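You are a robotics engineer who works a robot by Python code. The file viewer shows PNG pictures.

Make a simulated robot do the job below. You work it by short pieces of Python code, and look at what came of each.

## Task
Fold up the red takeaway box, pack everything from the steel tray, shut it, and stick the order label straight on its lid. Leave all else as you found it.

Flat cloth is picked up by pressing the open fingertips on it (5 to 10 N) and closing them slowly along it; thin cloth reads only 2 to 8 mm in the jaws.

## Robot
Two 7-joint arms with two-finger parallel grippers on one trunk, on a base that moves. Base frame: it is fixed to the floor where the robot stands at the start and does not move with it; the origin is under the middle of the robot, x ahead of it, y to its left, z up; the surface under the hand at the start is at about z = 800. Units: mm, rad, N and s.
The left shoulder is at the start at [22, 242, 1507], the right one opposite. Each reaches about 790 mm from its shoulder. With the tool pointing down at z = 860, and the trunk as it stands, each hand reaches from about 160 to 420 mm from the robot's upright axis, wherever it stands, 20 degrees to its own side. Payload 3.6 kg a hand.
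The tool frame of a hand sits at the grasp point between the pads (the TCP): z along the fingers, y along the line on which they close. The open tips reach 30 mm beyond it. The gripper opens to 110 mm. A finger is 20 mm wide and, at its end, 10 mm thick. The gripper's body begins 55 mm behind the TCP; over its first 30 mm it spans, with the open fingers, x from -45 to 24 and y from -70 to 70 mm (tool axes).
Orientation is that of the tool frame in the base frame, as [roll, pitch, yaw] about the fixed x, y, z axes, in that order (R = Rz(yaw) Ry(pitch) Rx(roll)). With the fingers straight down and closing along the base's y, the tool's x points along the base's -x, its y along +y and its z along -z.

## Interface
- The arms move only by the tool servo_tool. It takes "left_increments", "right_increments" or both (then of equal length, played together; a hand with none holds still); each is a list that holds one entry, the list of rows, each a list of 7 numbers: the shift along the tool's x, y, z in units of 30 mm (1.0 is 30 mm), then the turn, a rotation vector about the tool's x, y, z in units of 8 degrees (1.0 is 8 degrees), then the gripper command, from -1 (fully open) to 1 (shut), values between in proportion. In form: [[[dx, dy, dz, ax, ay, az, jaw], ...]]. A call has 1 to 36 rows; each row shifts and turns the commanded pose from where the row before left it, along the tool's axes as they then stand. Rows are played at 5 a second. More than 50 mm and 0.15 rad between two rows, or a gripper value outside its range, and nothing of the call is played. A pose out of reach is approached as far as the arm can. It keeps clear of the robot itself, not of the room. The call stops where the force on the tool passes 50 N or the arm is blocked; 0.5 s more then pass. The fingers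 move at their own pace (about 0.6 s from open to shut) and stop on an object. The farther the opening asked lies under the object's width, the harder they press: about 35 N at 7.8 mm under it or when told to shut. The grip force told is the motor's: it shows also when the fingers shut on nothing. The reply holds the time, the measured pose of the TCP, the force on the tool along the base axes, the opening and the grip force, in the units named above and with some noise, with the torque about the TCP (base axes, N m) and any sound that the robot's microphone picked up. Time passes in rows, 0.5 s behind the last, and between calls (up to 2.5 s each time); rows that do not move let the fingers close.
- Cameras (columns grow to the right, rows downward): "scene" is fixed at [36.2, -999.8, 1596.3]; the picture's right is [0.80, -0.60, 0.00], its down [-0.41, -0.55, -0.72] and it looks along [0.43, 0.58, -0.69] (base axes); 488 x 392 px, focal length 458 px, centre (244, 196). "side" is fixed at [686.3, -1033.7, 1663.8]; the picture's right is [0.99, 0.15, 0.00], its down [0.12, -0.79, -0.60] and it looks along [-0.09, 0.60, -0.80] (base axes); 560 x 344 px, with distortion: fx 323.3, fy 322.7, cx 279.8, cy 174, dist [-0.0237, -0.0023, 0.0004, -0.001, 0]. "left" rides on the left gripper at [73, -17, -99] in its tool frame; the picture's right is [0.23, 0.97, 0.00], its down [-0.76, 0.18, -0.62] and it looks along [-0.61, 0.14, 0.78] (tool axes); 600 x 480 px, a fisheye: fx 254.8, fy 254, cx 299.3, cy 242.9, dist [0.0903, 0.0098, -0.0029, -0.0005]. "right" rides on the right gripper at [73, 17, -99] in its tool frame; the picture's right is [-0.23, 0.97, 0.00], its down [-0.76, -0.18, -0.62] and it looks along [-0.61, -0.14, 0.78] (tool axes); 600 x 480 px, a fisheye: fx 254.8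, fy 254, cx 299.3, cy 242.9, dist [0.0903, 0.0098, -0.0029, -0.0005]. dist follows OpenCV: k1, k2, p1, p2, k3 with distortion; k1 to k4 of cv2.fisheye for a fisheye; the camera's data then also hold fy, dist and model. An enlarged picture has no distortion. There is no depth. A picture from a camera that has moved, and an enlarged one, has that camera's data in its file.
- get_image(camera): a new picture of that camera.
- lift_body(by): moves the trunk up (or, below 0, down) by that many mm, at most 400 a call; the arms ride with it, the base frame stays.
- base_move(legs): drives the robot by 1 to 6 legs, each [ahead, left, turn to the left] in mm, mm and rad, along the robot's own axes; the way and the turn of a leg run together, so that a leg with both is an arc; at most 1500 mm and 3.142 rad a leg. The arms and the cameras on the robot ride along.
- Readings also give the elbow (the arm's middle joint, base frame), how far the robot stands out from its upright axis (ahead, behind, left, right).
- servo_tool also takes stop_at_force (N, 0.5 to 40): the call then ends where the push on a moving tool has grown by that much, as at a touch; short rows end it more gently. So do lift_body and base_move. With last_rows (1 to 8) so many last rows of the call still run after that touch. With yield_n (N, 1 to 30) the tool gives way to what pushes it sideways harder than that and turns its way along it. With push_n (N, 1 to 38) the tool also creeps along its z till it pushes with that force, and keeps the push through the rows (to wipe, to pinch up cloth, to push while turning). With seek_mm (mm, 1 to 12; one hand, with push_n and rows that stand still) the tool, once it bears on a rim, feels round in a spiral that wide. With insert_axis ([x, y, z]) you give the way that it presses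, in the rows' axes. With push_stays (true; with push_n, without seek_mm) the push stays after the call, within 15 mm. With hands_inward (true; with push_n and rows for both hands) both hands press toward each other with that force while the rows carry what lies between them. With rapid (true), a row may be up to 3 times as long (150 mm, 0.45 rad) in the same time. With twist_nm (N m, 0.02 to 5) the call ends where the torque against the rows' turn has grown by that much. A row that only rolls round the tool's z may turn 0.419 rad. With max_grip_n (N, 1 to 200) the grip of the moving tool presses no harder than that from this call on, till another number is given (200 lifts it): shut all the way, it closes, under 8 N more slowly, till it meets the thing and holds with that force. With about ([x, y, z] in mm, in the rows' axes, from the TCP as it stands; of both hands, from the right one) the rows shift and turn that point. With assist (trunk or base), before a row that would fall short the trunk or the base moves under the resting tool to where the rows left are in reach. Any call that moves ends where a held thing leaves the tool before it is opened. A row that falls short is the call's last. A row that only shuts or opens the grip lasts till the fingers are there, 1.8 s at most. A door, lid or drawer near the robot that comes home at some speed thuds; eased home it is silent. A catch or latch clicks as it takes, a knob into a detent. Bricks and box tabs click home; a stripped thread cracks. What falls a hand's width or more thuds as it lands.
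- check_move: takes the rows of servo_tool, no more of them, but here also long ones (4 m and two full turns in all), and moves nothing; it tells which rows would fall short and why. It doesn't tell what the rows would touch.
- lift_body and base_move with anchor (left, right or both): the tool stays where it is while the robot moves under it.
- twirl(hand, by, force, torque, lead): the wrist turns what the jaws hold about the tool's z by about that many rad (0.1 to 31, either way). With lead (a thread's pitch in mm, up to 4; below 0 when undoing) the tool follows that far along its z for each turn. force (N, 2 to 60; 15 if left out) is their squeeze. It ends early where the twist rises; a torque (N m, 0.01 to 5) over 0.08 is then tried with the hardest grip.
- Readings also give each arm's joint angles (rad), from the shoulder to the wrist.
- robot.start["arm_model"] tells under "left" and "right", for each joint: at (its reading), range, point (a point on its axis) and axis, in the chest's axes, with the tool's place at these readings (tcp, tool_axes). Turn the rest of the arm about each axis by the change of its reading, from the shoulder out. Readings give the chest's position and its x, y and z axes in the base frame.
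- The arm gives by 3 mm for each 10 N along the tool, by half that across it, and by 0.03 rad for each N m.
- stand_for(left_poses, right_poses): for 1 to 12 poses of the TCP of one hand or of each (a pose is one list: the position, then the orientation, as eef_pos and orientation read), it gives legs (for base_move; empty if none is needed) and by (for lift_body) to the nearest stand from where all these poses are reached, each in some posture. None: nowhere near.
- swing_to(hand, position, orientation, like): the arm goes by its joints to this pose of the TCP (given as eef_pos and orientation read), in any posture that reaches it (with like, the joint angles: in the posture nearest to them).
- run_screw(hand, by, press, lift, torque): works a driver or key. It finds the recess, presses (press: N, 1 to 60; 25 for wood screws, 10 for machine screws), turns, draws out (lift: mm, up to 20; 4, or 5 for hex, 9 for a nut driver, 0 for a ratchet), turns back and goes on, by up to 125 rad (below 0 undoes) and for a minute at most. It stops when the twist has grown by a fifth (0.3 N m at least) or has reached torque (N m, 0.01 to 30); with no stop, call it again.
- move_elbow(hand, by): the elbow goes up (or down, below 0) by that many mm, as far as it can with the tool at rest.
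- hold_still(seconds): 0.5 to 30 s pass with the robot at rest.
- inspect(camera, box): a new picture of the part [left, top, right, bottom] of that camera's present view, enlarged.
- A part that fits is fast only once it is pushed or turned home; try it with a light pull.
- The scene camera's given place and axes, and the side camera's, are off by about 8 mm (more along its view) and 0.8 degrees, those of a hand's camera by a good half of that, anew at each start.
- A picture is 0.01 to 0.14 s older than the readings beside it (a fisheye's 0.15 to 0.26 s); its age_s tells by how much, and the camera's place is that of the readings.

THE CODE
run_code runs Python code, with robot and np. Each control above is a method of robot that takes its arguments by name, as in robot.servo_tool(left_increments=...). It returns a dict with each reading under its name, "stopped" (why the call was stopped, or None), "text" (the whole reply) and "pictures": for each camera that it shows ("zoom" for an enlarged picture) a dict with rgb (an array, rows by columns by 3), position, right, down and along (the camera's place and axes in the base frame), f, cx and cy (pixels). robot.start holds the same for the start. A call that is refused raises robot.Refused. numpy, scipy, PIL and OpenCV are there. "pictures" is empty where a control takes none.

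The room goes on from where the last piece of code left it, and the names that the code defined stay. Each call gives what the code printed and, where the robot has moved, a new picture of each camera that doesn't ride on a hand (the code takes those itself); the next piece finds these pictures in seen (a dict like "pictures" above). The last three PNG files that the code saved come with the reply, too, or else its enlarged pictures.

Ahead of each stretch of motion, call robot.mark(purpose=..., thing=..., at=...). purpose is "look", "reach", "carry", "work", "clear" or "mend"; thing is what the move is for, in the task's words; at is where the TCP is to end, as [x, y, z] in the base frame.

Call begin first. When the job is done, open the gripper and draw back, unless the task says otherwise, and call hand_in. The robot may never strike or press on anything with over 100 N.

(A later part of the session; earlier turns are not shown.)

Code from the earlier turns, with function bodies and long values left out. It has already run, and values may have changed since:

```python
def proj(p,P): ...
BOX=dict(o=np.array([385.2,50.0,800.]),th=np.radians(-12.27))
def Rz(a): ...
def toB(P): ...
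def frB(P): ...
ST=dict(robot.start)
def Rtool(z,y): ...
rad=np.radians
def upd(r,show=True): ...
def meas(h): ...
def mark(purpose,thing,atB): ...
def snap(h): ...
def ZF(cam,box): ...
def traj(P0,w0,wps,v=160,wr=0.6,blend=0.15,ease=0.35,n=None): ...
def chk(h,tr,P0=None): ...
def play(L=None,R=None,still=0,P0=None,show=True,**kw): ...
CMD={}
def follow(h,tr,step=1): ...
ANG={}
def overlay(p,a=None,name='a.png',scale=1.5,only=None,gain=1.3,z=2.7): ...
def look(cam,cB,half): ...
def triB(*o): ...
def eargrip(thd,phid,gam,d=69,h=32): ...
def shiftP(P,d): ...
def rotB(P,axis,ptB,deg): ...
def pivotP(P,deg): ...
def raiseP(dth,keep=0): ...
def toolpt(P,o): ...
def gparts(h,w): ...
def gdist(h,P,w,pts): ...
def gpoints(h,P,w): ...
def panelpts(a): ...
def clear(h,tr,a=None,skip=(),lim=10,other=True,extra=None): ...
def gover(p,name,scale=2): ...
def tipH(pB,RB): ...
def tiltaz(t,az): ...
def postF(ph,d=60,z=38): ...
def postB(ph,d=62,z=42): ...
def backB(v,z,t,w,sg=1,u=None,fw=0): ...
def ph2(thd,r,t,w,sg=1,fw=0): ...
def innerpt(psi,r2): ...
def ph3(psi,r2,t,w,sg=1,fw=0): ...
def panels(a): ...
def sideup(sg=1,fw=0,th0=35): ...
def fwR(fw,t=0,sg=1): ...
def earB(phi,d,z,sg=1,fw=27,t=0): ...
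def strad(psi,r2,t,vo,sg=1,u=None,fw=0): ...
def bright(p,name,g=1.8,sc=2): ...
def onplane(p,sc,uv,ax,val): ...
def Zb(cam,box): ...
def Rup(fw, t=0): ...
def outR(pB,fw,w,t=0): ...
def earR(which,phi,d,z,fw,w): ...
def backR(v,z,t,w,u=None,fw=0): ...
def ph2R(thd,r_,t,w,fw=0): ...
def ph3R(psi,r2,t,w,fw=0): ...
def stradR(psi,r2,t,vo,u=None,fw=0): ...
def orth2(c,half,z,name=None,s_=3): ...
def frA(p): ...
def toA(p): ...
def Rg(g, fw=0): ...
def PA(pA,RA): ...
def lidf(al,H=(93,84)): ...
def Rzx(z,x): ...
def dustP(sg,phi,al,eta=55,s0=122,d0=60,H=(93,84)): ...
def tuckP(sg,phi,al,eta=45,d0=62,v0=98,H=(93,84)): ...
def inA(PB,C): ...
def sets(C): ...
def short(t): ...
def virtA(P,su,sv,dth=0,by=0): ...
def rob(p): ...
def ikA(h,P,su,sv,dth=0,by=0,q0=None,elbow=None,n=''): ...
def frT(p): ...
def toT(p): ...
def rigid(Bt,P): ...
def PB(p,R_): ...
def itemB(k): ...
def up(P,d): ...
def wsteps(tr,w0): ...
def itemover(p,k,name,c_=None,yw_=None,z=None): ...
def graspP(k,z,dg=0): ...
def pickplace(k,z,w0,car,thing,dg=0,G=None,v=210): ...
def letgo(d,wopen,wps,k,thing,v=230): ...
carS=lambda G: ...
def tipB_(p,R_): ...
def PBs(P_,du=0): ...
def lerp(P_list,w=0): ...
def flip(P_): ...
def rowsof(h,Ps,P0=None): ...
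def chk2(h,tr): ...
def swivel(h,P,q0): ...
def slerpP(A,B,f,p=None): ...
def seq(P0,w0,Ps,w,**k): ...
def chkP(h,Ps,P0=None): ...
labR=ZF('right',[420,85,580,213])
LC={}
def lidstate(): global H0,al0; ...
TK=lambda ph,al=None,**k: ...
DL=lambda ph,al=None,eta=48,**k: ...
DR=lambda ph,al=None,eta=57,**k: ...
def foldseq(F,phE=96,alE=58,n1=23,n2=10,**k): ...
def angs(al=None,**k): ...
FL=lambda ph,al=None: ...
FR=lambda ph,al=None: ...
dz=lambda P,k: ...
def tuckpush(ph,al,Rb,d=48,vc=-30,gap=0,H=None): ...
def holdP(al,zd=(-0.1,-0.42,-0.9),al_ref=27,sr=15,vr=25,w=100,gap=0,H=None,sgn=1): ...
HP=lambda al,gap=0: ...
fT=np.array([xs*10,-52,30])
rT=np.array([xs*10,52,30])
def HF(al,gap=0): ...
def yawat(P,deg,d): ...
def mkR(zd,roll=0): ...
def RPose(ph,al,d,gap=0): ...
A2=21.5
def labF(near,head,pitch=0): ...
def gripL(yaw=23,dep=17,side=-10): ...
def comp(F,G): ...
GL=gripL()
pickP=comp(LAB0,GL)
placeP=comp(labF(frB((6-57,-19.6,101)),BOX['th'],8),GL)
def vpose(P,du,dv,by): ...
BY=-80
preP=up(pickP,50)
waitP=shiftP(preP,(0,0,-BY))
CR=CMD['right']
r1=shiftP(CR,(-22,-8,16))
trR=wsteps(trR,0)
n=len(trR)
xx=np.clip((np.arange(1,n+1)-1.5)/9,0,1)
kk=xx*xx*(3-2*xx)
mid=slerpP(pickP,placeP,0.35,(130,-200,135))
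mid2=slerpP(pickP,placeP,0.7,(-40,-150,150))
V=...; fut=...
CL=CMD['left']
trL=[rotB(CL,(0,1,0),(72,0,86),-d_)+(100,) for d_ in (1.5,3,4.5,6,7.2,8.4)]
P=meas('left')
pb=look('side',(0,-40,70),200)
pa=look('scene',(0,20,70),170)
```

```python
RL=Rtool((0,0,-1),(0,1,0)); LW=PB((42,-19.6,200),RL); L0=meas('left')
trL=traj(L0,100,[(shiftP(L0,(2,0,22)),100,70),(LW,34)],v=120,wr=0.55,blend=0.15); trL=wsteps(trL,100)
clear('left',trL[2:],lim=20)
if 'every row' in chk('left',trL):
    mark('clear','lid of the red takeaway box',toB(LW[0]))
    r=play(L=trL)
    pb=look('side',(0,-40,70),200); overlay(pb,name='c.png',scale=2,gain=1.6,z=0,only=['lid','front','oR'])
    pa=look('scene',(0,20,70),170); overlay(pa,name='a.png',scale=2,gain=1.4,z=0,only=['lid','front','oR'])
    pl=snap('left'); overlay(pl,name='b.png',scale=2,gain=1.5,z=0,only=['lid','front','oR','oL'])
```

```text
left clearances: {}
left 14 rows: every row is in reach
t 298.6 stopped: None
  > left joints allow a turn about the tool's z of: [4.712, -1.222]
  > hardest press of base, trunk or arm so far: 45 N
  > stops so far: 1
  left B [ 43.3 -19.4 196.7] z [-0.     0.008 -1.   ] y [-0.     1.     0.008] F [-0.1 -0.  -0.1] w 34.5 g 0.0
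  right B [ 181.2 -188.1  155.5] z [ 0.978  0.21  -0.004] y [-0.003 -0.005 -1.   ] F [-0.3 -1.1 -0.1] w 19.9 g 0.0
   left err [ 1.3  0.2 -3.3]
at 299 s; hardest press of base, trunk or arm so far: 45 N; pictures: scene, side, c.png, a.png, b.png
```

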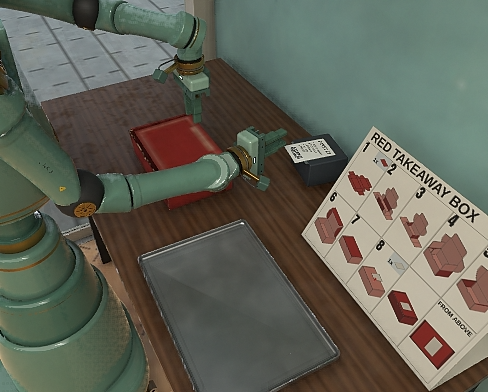

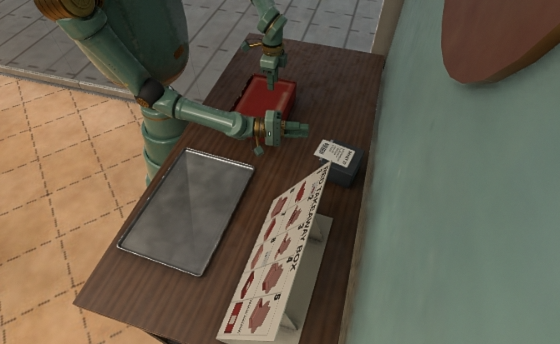

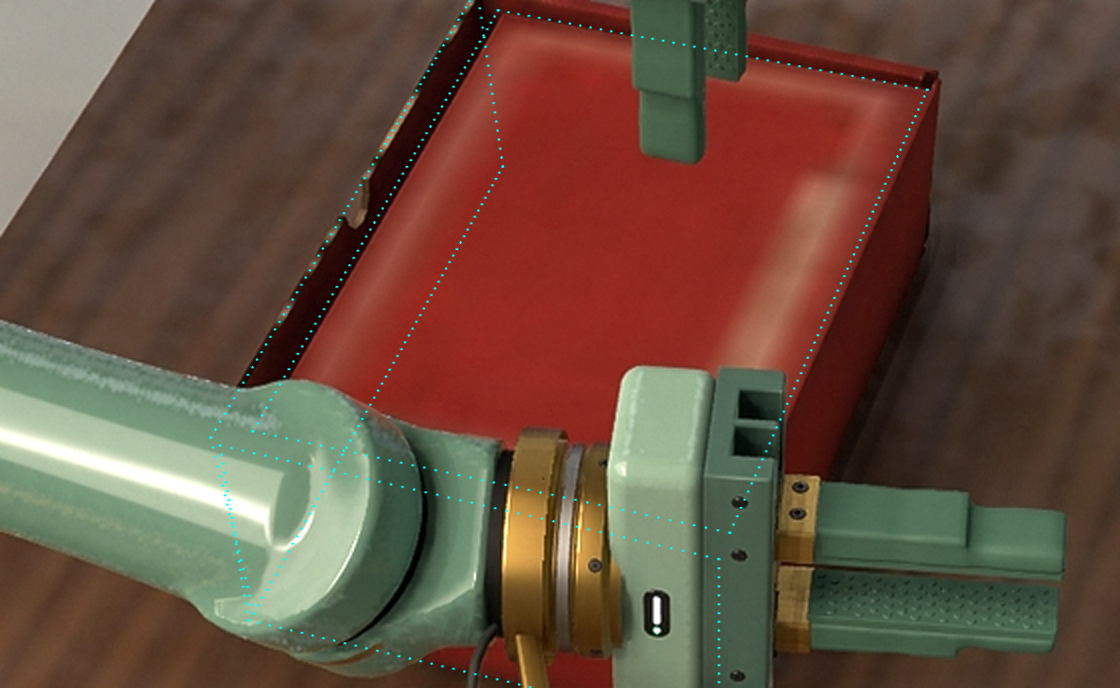

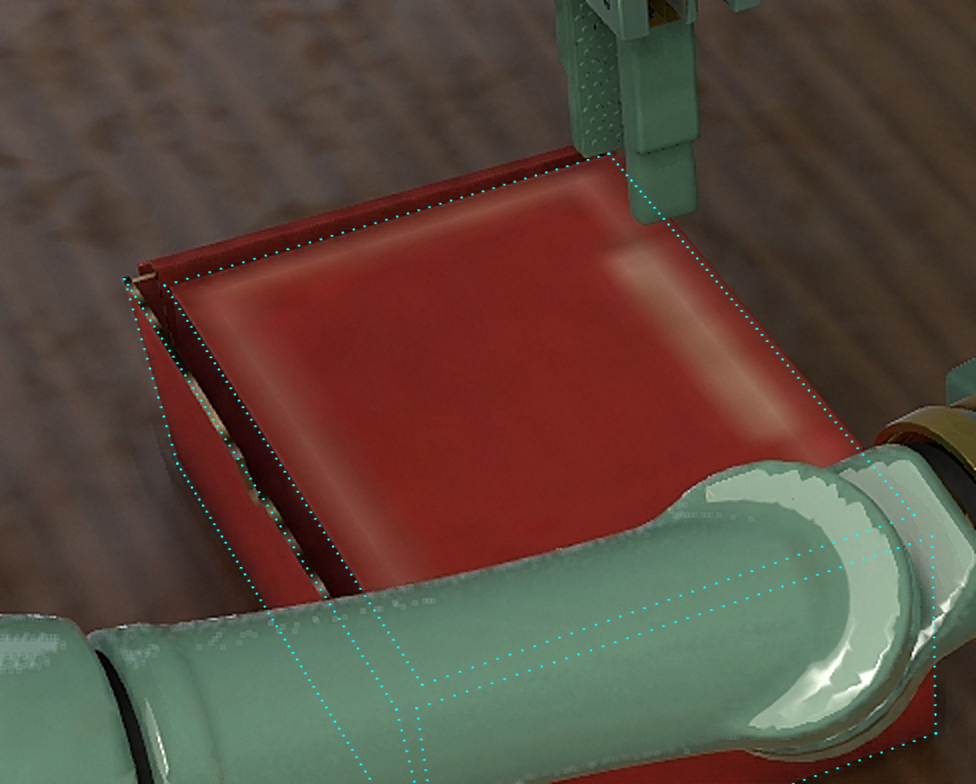

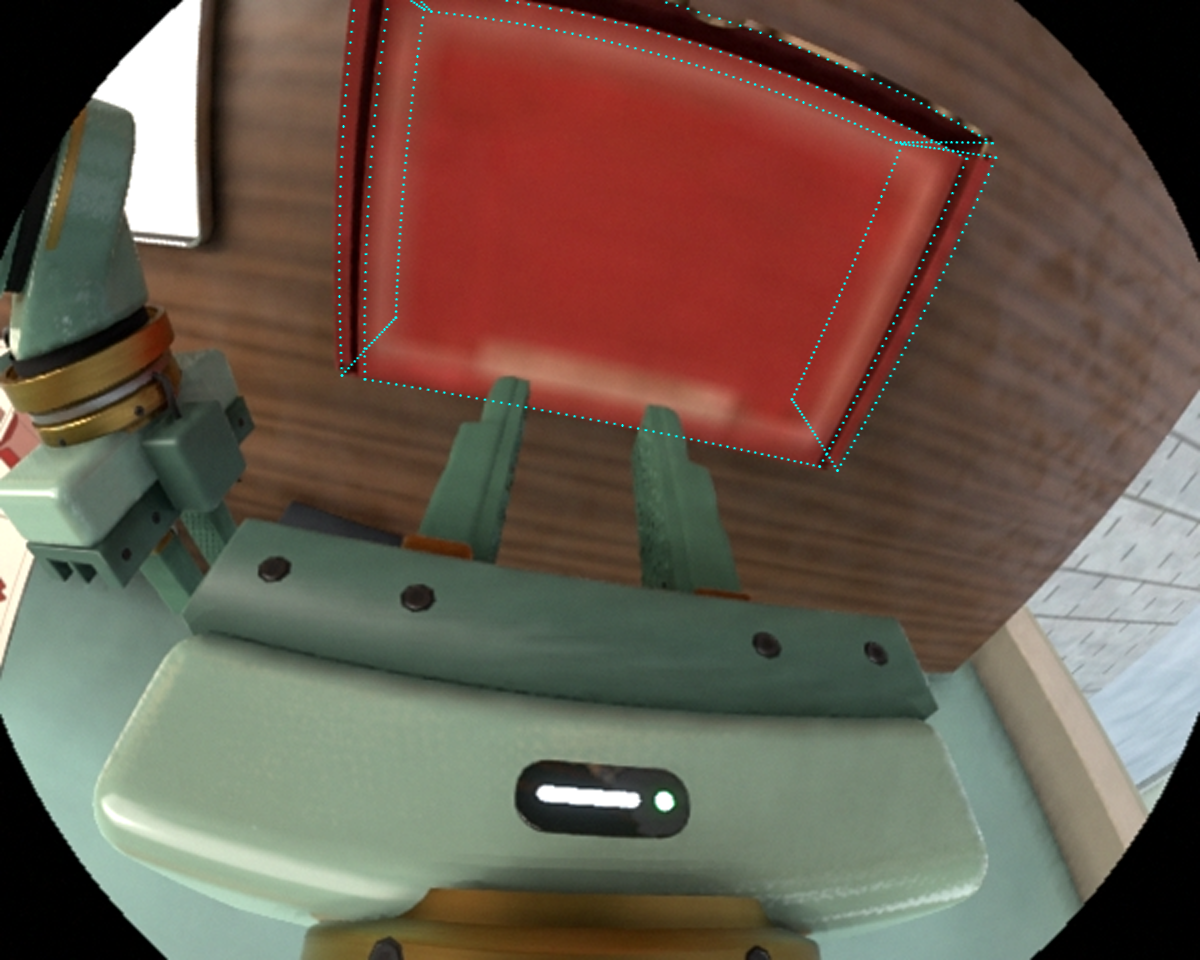

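```python
pr1=snap('right'); uv=proj(pr1,np.array(list(LC.values()))); print(uv.round(0))
cx,cy=uv.mean(0); zr1=ZF('right',[cx-75,cy-75,cx+75,cy+75]); bright(zr1,'a.png',1.3,2)
print(((proj(zr1,np.array(list(LC.values())))+.5)*2-.5).round(0))
R0=meas('right'); clear('right',[shiftP(R0,(0,0,-d_))+(20,) for d_ in (0,40,80)],lim=40,other=False)
mark('reach','order label',toB(preP[0]))
r=upd(robot.lift_body(by=-80,anchor='left'))
for h in('left','right'): CMD[h]=meas(h)
print(ST['right_joint angles'],toB(ST['right_elbow']).round(0),ST['chest position'])
pr2=snap('right'); uv=proj(pr2,np.array(list(LC.values()))); cx,cy=uv.mean(0); zr2=ZF('right',[cx-85,cy-85,cx+85,cy+85]); bright(zr2,'b.png',1.8,2)
print(((proj(zr2,np.array(list(LC.values())))+.5)*2-.5).round(0))
pa=look('scene',(120,-170,60),230); bright(pa,'c.png',1.3,2)
```

```text
[[398. 212.]
 [415. 140.]
 [364. 128.]
 [364.  61.]]
[[ 565. 1206.]
 [ 710.  729.]
 [ 366.  670.]
 [ 398.  140.]]
right clearances: {'oR': (27.1, 'extra', 3), 'rR': (28.0, 'extra', 3), 'back': (29.5, 'extra', 3), 'lid': (37.8, 'extra', 3), 'eBR': (29.5, 'extra', 3), 'dR': (38.5, 'extra', 3), 'iR': (33.9, 'extra', 3), 'table': (15.7, '', 3)}
t 300.5 stopped: None
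  > hardest press of base, trunk or arm so far: 45 N
  > stops so far: 1
  left B [ 43.2 -19.3 196.7] z [ 0.002  0.008 -1.   ] y [-0.     1.     0.008] F [ 0.8 -0.9 -0.1] w 34.5 g 0.1
  right B [ 181.7 -189.2   77.4] z [ 0.978  0.21  -0.004] y [-0.003 -0.005 -1.   ] F [ 0.1 -0.5 -0.5] w 19.9 g 0.2
[0.284, -0.084, -0.037, 1.276, 2.192, -0.201, 2.531] [-290. -253.  140.] [104.4, -86.5, 1241.2]
[[ 706. 1143.]
 [ 583.  745.]
 [ 631.  599.]
 [ 516.  127.]]
at 300 s; hardest press of base, trunk or arm so far: 45 N; pictures: scene, side, a.png, b.png, c.png
```

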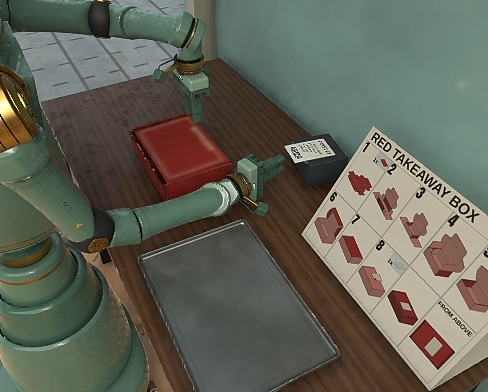

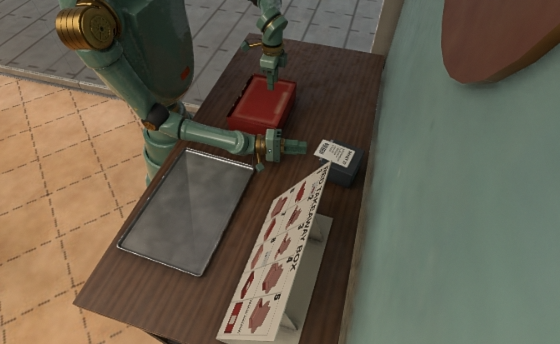

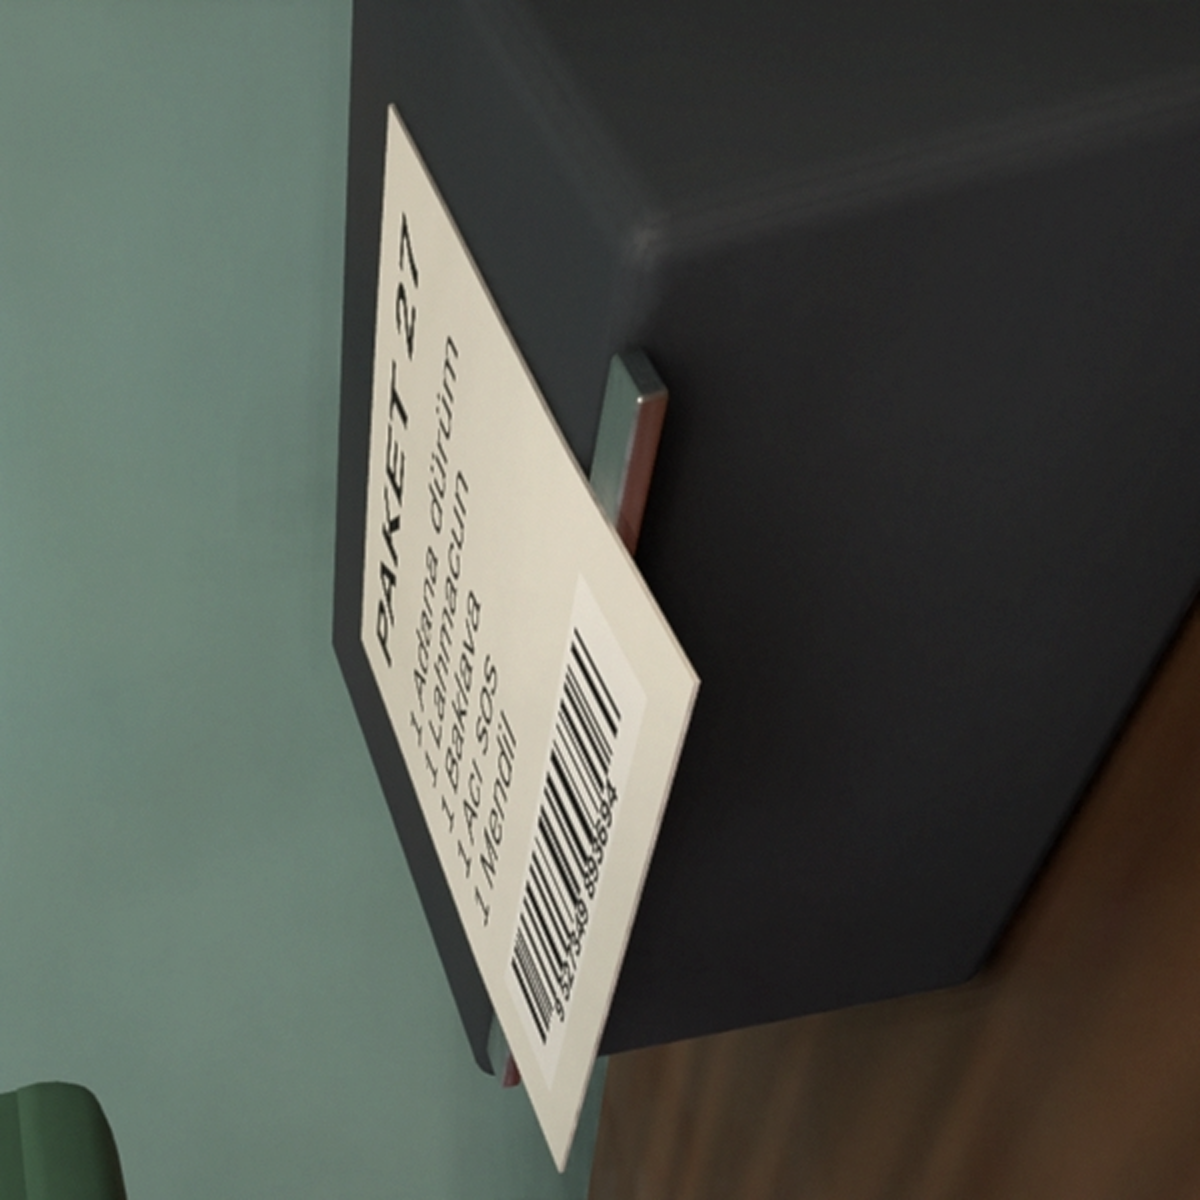

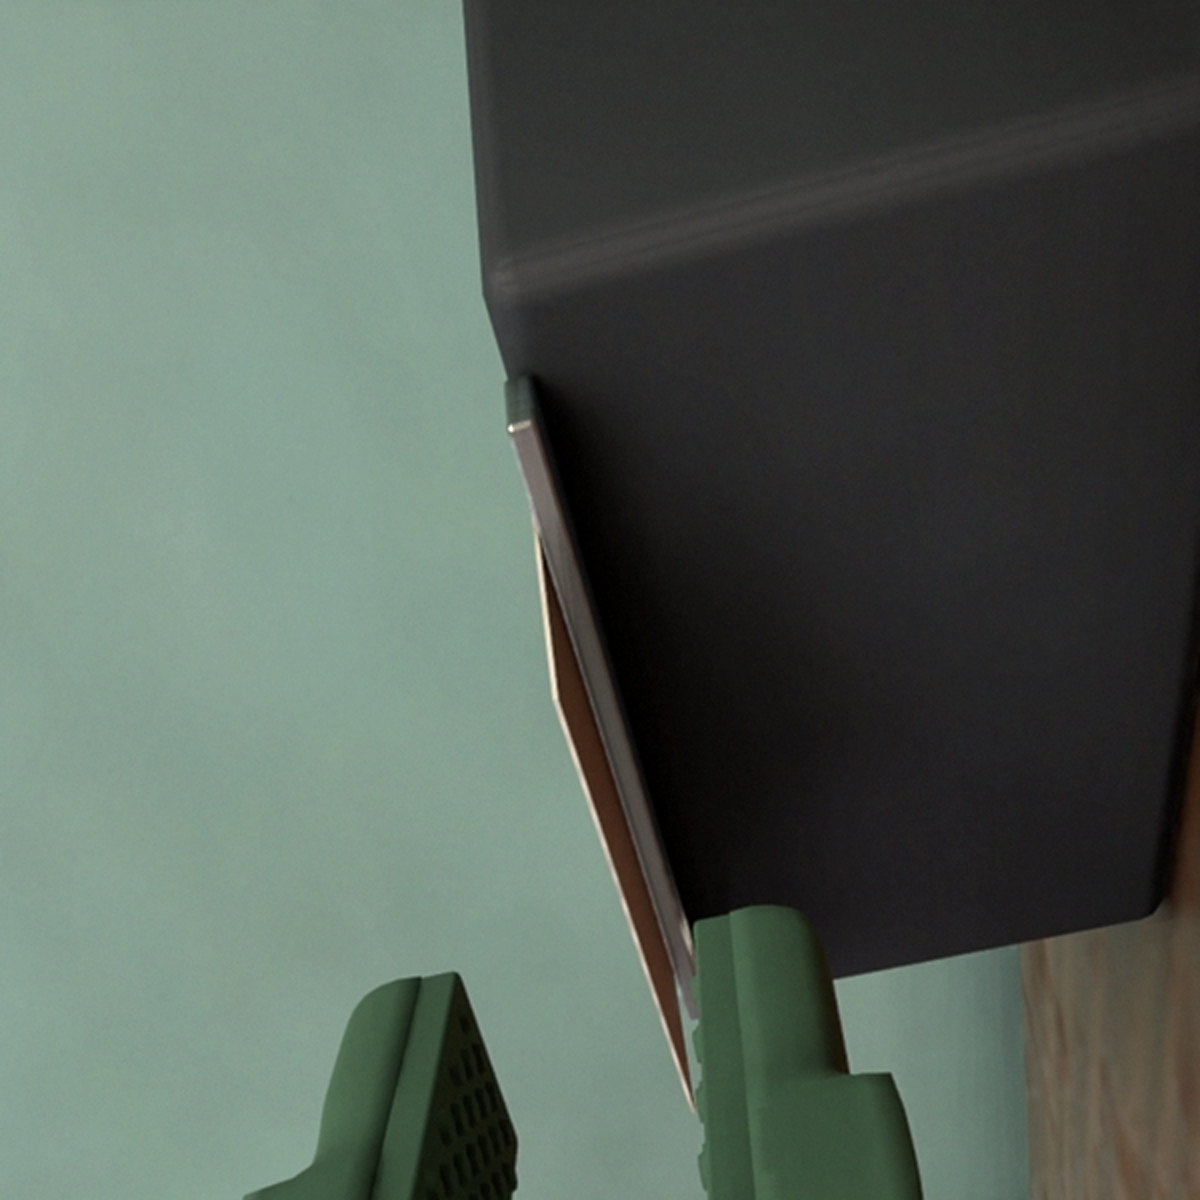

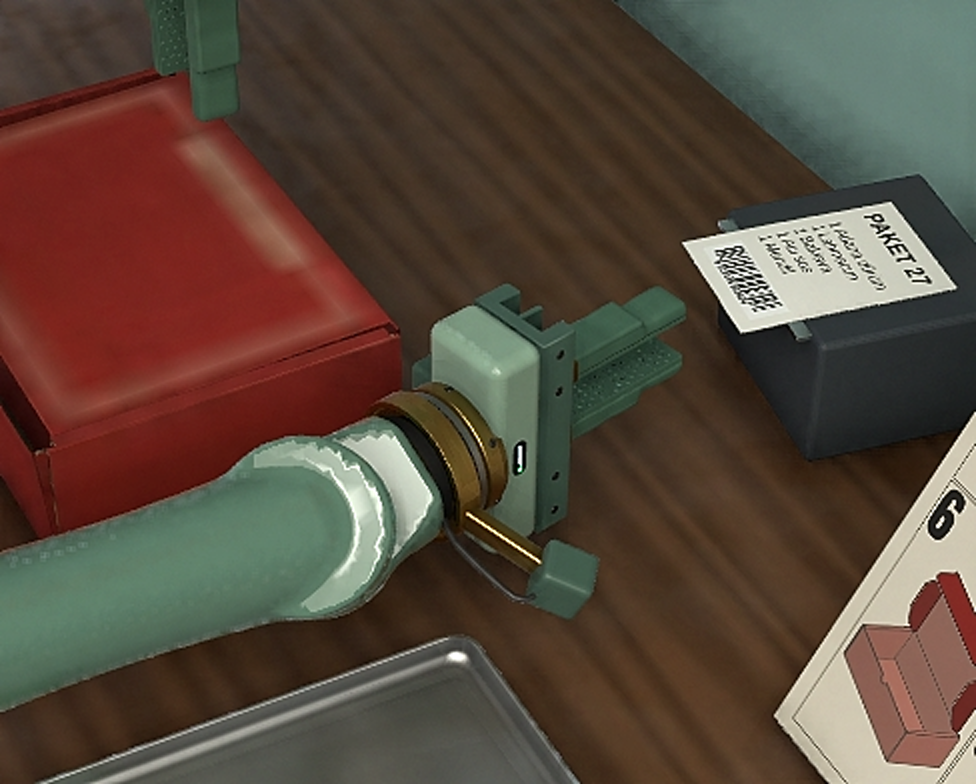

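```python
for nm,a,b in(('NL',(562,1172),(694,1112)),('NR',(699,682),(556,700)),('bar',(638,399),(511,428))):
    print(nm,triB((zr1,2,a),(zr2,2,b)),toB(LC[nm]).round(1) if nm in LC else '')
for zz in(75.5,76):
    Q={nm:onplane(zr1,2,a,2,zz) for nm,a in(('NL',(562,1172)),('NR',(699,682)),('FL',(360,637)),('FR',(391,102)),('bar',(638,399)))}; print(zz,Q)
for nm,a,b in(('NL',(562,1172),(307,948)),('NR',(699,682),(290,1128)),('FL',(360,637),(630,926)),('FR',(391,102),(601,1125)),('bar',(638,399),(348,1157))):
    print(nm,triB((zr1,2,a),(labR,2,b)))
```

```text
NL (array([ 253.4, -127.7,   75.9]), array([0., 0.])) [ 252.2 -122.3   75.3]
NR (array([ 238.6, -201.9,   75.9]), array([0.2, 0.2])) [ 237.9 -197.3   74.5]
bar (array([ 260.7, -217.9,   76. ]), array([0.4, 0.4])) 
75.5 {'NL': array([ 254.3, -126.8,   75.5]), 'NR': array([ 239.5, -201.1,   75.5]), 'FL': array([ 372. , -145.9,   75.5]), 'FR': array([ 355.1, -222.3,   75.5]), 'bar': array([ 261.8, -217. ,   75.5])}
76 {'NL': array([ 253.1, -128. ,   76. ]), 'NR': array([ 238.4, -201.8,   76. ]), 'FL': array([ 369.9, -147. ,   76. ]), 'FR': array([ 353.1, -222.7,   76. ]), 'bar': array([ 260.5, -217.5,   76. ])}
NL (array([ 254.9, -123.3,   74.5]), array([2., 2.]))
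NR (array([ 239.5, -198.8,   74.7]), array([2., 2.]))
FL (array([ 366.6, -146. ,   76.2]), array([2.4, 2.4]))
FR (array([ 352.3, -221.1,   75.8]), array([1.8, 1.8]))
bar (array([ 260.4, -216. ,   75.6]), array([1.5, 1.5]))
at 300 s; hardest press of base, trunk or arm so far: 45 N; pictures: none, as the robot has not moved
```

```python
LAB0=labF(frB((246,-164.8,76.0)),BOX['th']+rad(-11.25)); GL=gripL(23,16,-8); pickP=comp(LAB0,GL); print(toB(pickP[0]))
trR=traj(meas('right'),20,[(pickP,20)],v=70,ease=0.35); trR+=[pickP+(0,)]*2
if 'every row' in chk('right',trR):
    mark('reach','order label',toB(pickP[0]))
    r=play(R=trR,max_grip_n=200)
    print(ST['right_joint angles'],ST['right_wrist_torque'])
    pa=look('scene',(270,-170,75),90); bright(pa,'c.png',1.2,2)
    pb=look('side',(270,-170,75),110); bright(pb,'b.png',1.2,2)
    zr3=ZF('right',[230,60,380,260]); bright(zr3,'a.png',1.8,2)
```

```text
[ 230.76  -181.877   76.   ]
right 8 rows: every row is in reach
t 302.7 stopped: None
  > left_mean force: [0.28, -0.17, 0.14]
  > right_mean force: [-0.68, -0.46, 3.74]
  > right joints allow a turn about the tool's z of: [1.047, -0.524]
  > hardest press of base, trunk or arm so far: 45 N
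  > stops so far: 1
  left B [ 43.1 -19.3 197. ] z [ 0.002  0.008 -1.   ] y [-0.     1.     0.008] F [0.3 0.5 0.5] w 34.5 g 0.1
  right B [ 231.1 -181.9   74.9] z [0.979 0.205 0.004] y [ 0.005 -0.004 -1.   ] F [-0.3 -0.4  3.2] w 0.2 g 35.3
   right err [ 0.4 -0.1 -1.1]
[0.485, -0.18, 0.14, 0.988, 2.241, -0.349, 2.396] [0.03, -0.18, -0.14]
at 303 s; hardest press of base, trunk or arm so far: 45 N; pictures: scene, side, c.png, b.png, a.png
```

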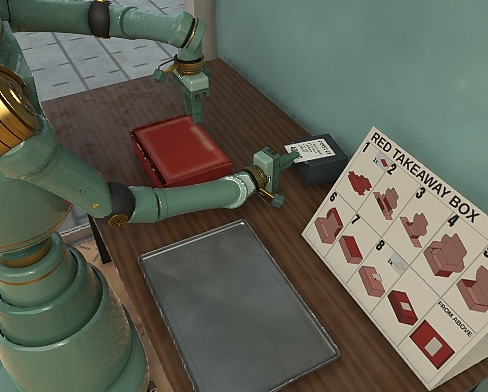

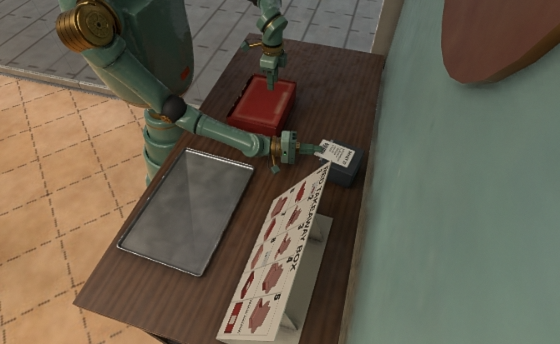

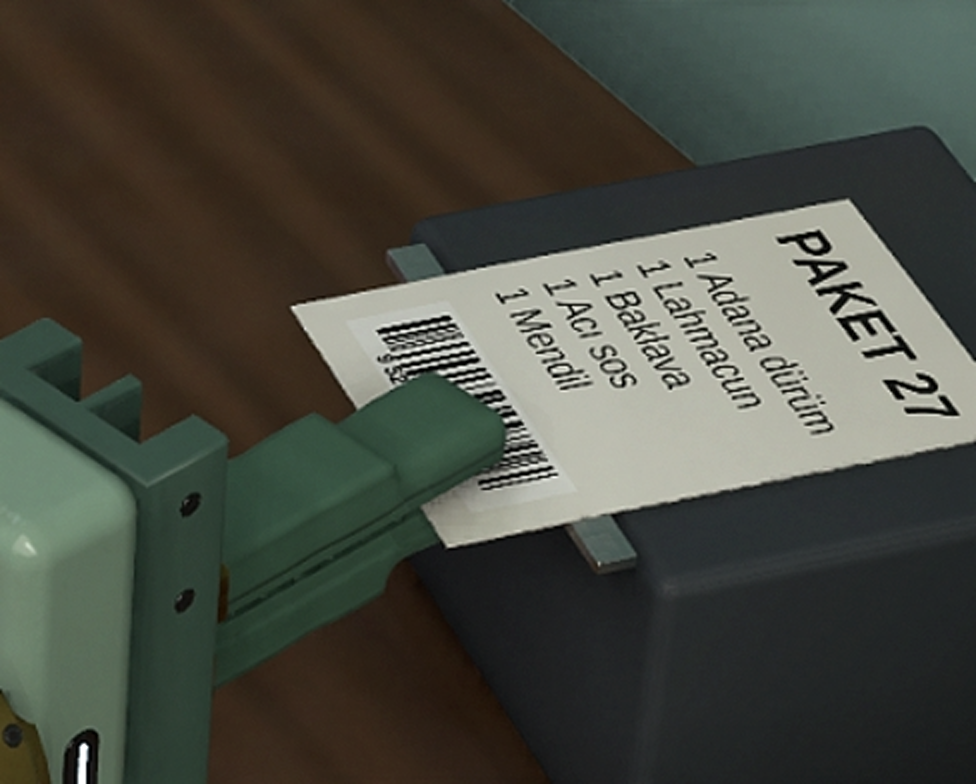

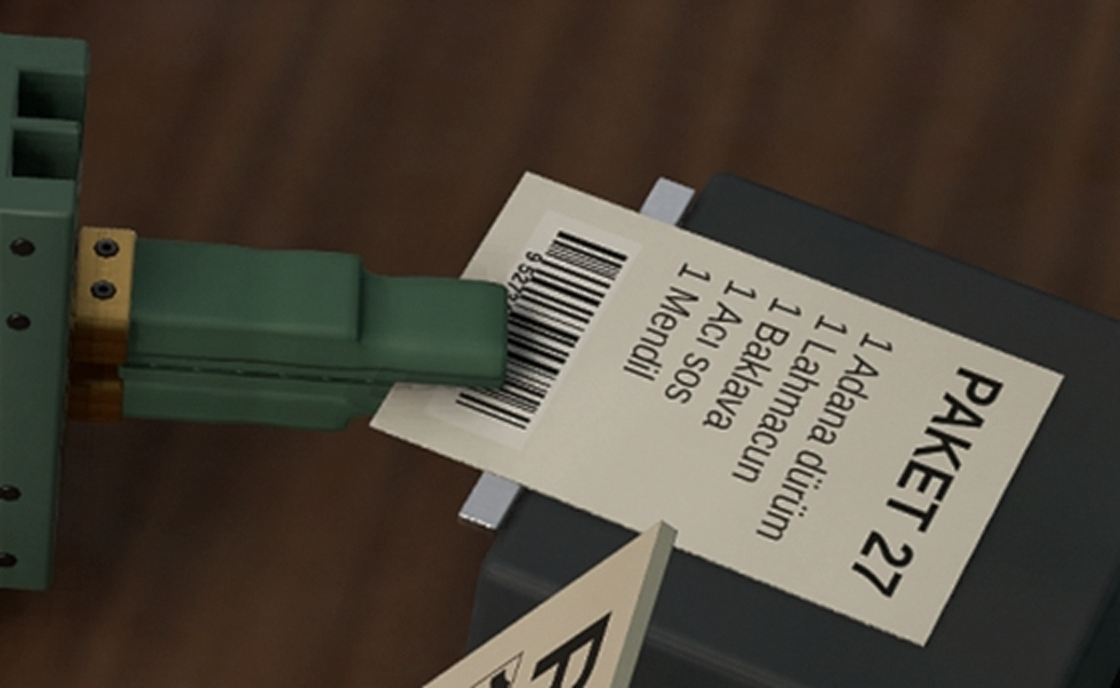

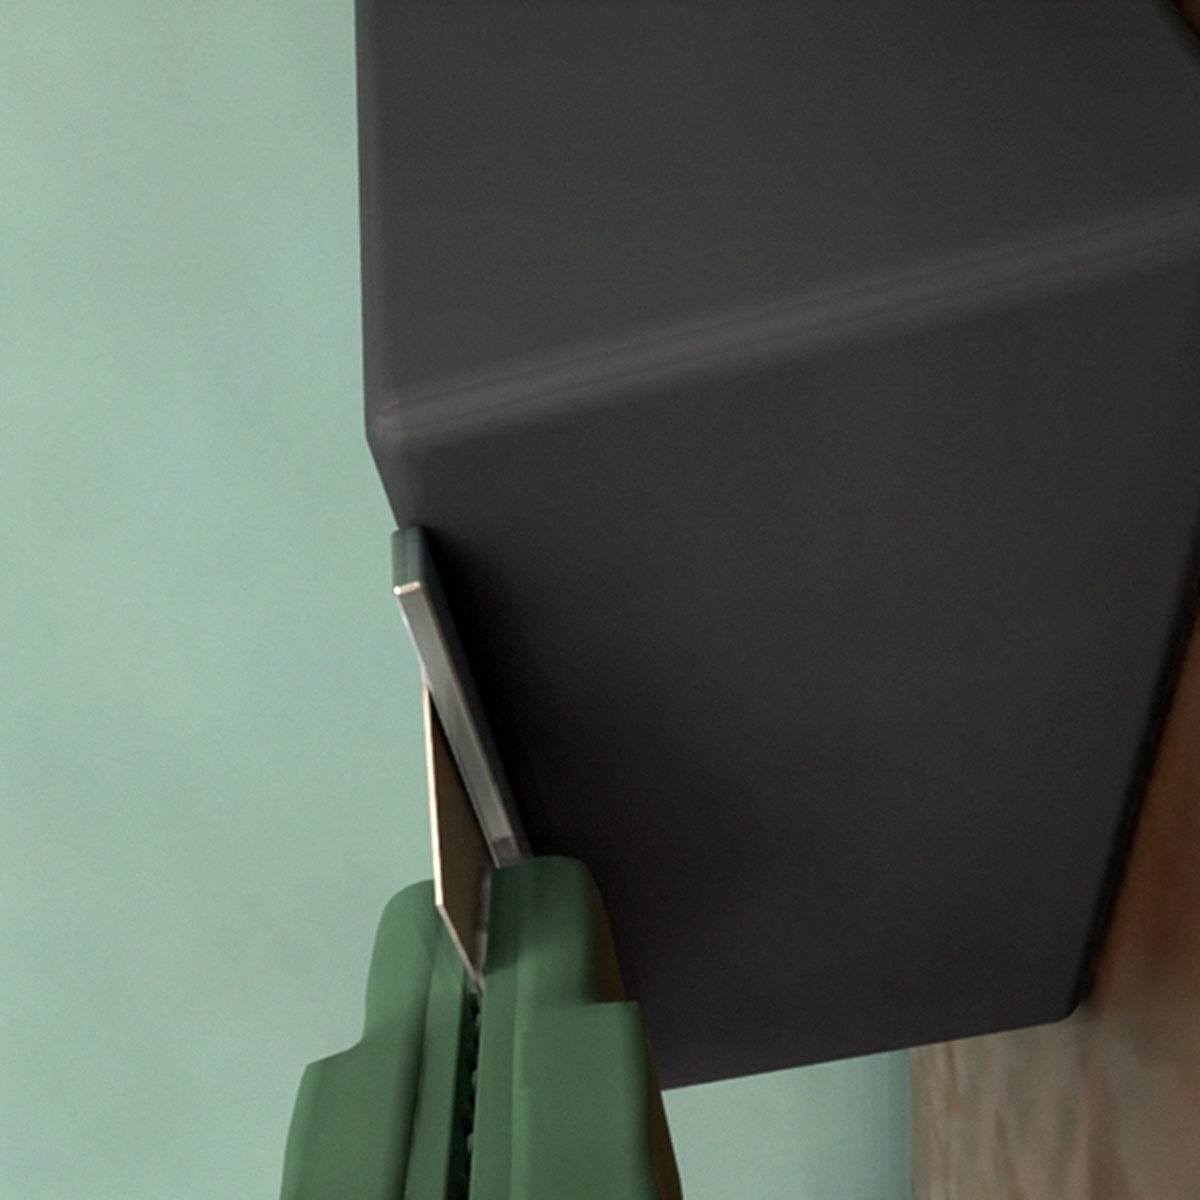

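```python
CR=CMD['right']; ax=Rz(rad(-11.25))@[1,0,0]
trR=[shiftP(CR,-ax*b_+[0,0,z_])+(0,) for b_,z_ in((0.5,3),(2,7),(4.5,11),(7.5,15),(10,19))]
mark('carry','order label',toB(trR[-1][0]))
r=play(R=trR,P0={'right':CR},stop_at_force=12)
print(ST['right_joint angles'],ST['right_wrist_torque'])
pa=look('scene',(290,-170,85),120); bright(pa,'c.png',1.2,2)
pb=look('side',(290,-170,85),120); bright(pb,'b.png',1.2,2)
zr3=ZF('right',[200,40,380,260]); bright(zr3,'a.png',1.8,2)
```

```text
t 304.2 stopped: None
  > right joints allow a turn about the tool's z of: [1.047, -0.698]
  > hardest press of base, trunk or arm so far: 45 N
  > stops so far: 1
  left B [ 43.6 -19.2 196.8] z [-0.     0.008 -1.   ] y [-0.     1.     0.008] F [0.4 0.2 0.3] w 34.5 g 0.0
  right B [ 219.7 -178.5   92.4] z [ 0.979  0.204 -0.004] y [-0.004 -0.004 -1.   ] F [ 0.  -0.8 -0.1] w 0.2 g 35.1
   right err [-1.2  1.5 -2.6]
[0.414, -0.113, -0.023, 1.155, 2.183, -0.183, 2.51] [0.03, -0.03, -0.04]
at 304 s; hardest press of base, trunk or arm so far: 45 N; pictures: scene, side, c.png, b.png, a.png
```

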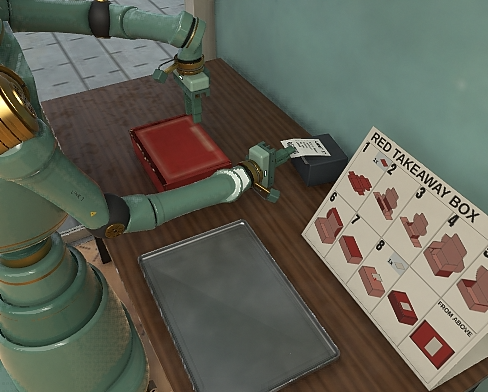

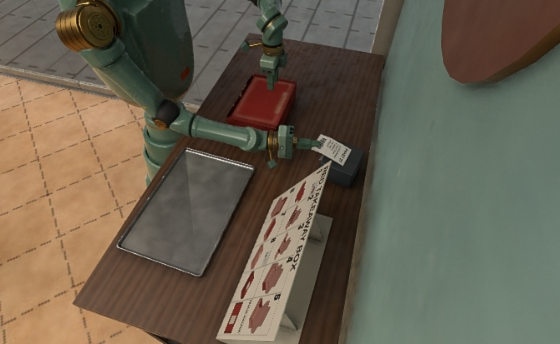

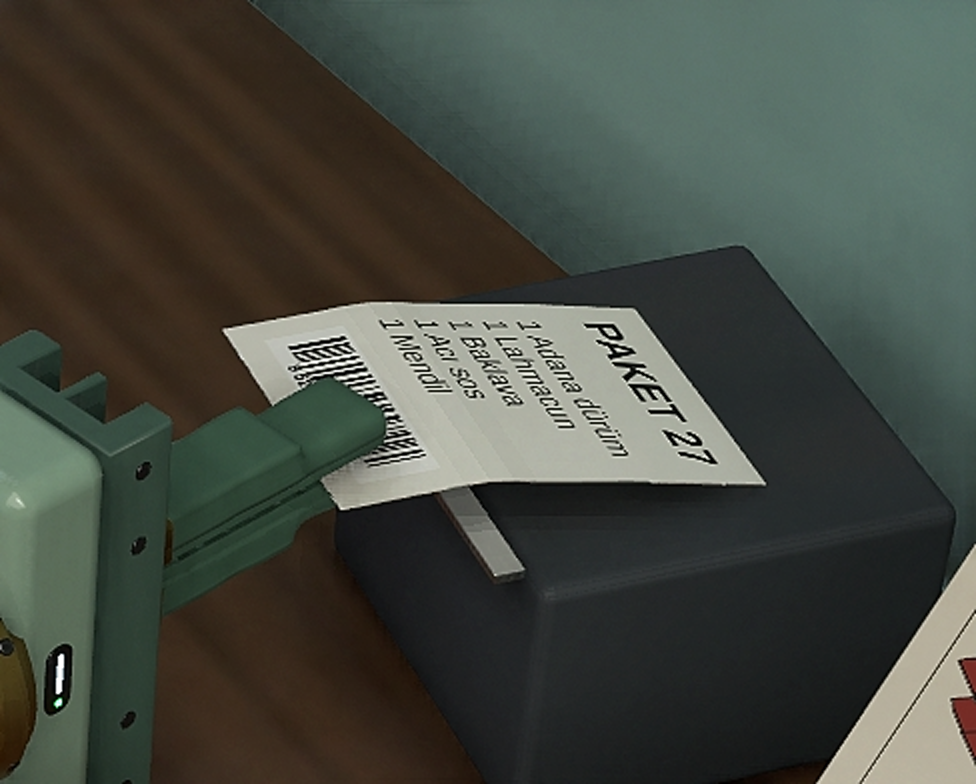

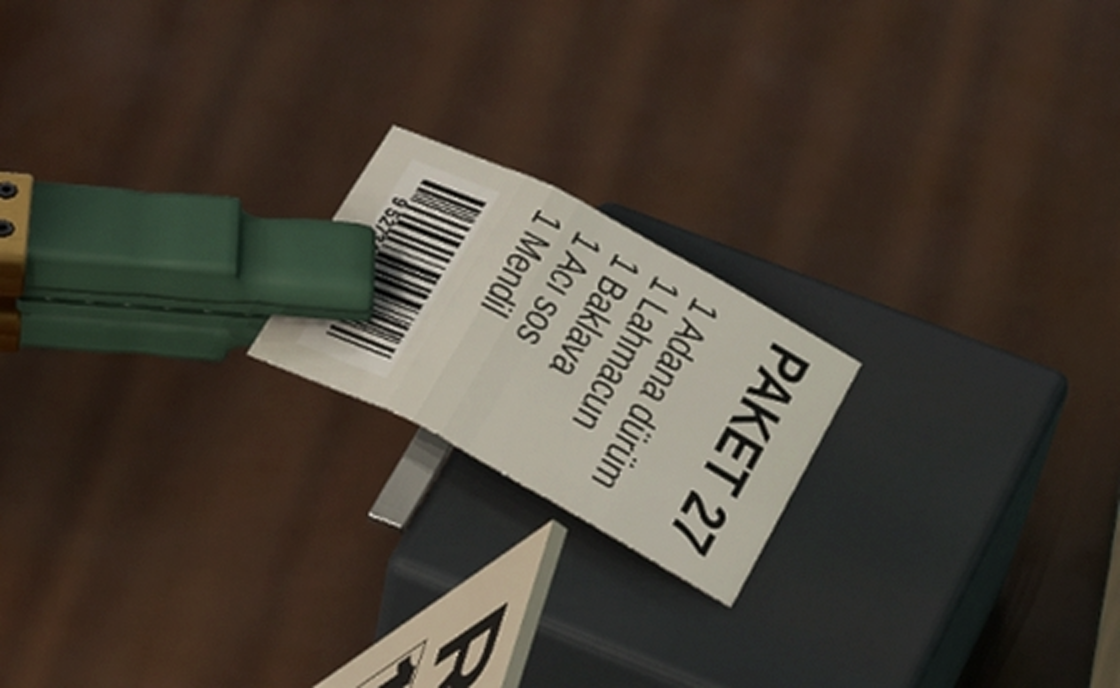

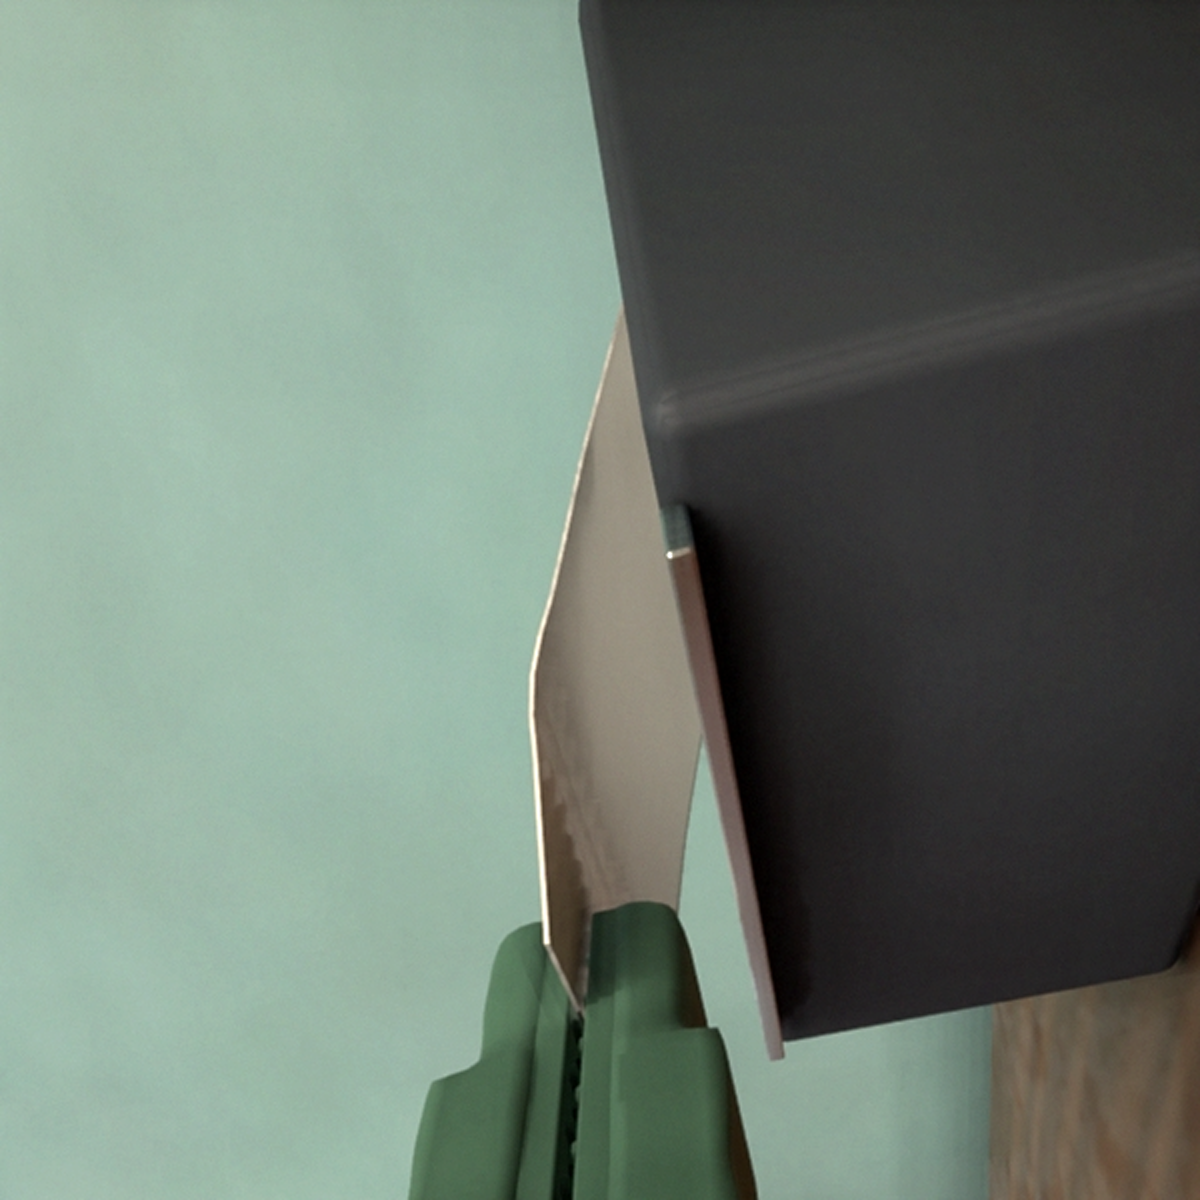

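```python
Q={}
for nm,a,b in(('NL',(223,329),(394,125)),('NR',(339,510),(248,353)),('FL',(636,308),(861,364)),('FR',(766,485),(731,606)),('bendL',(370,302),(548,183)),('bendR',(485,484),(425,428))):
    Q[nm],e_=triB((pa,2,a),(pb,2,b)); print(nm,Q[nm],e_)
for k in('L','R'): print(np.linalg.norm(Q['N'+k]-Q['bend'+k]).round(1),np.linalg.norm(Q['F'+k]-Q['bend'+k]).round(1),np.degrees(np.arctan2(*(Q['F'+k]-Q['N'+k])[[1,0]])).round(2))
```

```text
NL [ 241.6 -119.4   92. ] [0.2 0.2]
NR [ 227.  -193.7   92.2] [0.2 0.2]
FL [ 351.  -141.6   75.1] [0.2 0.2]
FR [ 336.4 -215.4   74.5] [0.2 0.2]
bendL [ 277.4 -129.3   94.5] [0.5 0.5]
bendR [ 266.4 -197.3   87.1] [0.6 0.6]
37.2 77.1 -11.47
39.9 73.4 -11.22
at 304 s; hardest press of base, trunk or arm so far: 45 N; pictures: none, as the robot has not moved
```

```python
CR=CMD['right']; W1=(frB((110,-195,135)),CR[1])
trR=traj(CR,0,[(shiftP(CR,(-25,0,32)),0),(W1,0)],v=120,blend=0.15)
b=clear('right',trR,lim=30)
if 'every row' in chk('right',trR):
    mark('carry','order label',toB(W1[0]))
    r=play(R=trR,P0={'right':CR},still=1)
    print(ST['right_joint angles'],toB(ST['right_elbow']).round(0))
    pa=look('scene',(175,-185,115),120); bright(pa,'c.png',1.2,2)
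    pb=look('side',(175,-185,115),120); bright(pb,'b.png',1.2,2)
    zr3=ZF('right',[220,40,420,260]); bright(zr3,'a.png',1.5,2)
```

```text
right clearances: {'back': (27.0, 'extra', 2), 'eBR': (27.4, 'extra', 2), 'oR': (24.4, 'extra', 2), 'rR': (25.3, 'extra', 2)}
right 8 rows: every row is in reach
t 306.2 stopped: None
  > right joints allow a turn about the tool's z of: [1.047, -6.283]
  > hardest press of base, trunk or arm so far: 45 N
  > stops so far: 1
  left B [ 43.4 -19.3 196.9] z [-0.     0.008 -1.   ] y [-0.     1.     0.008] F [ 0.1  0.8 -0.3] w 34.5 g 0.1
  right B [ 107.1 -196.2  134.1] z [ 0.979  0.206 -0.004] y [-0.003 -0.004 -1.   ] F [ 0.3  0.1 -0.1] w 0.2 g 34.9
   right err [-2.9 -1.2 -0.9]
[0.089, 0.234, -0.353, 1.778, 2.225, 0.264, 2.555] [-348. -344.  135.]
at 306 s; hardest press of base, trunk or arm so far: 45 N; pictures: scene, side, c.png, b.png, a.png
```

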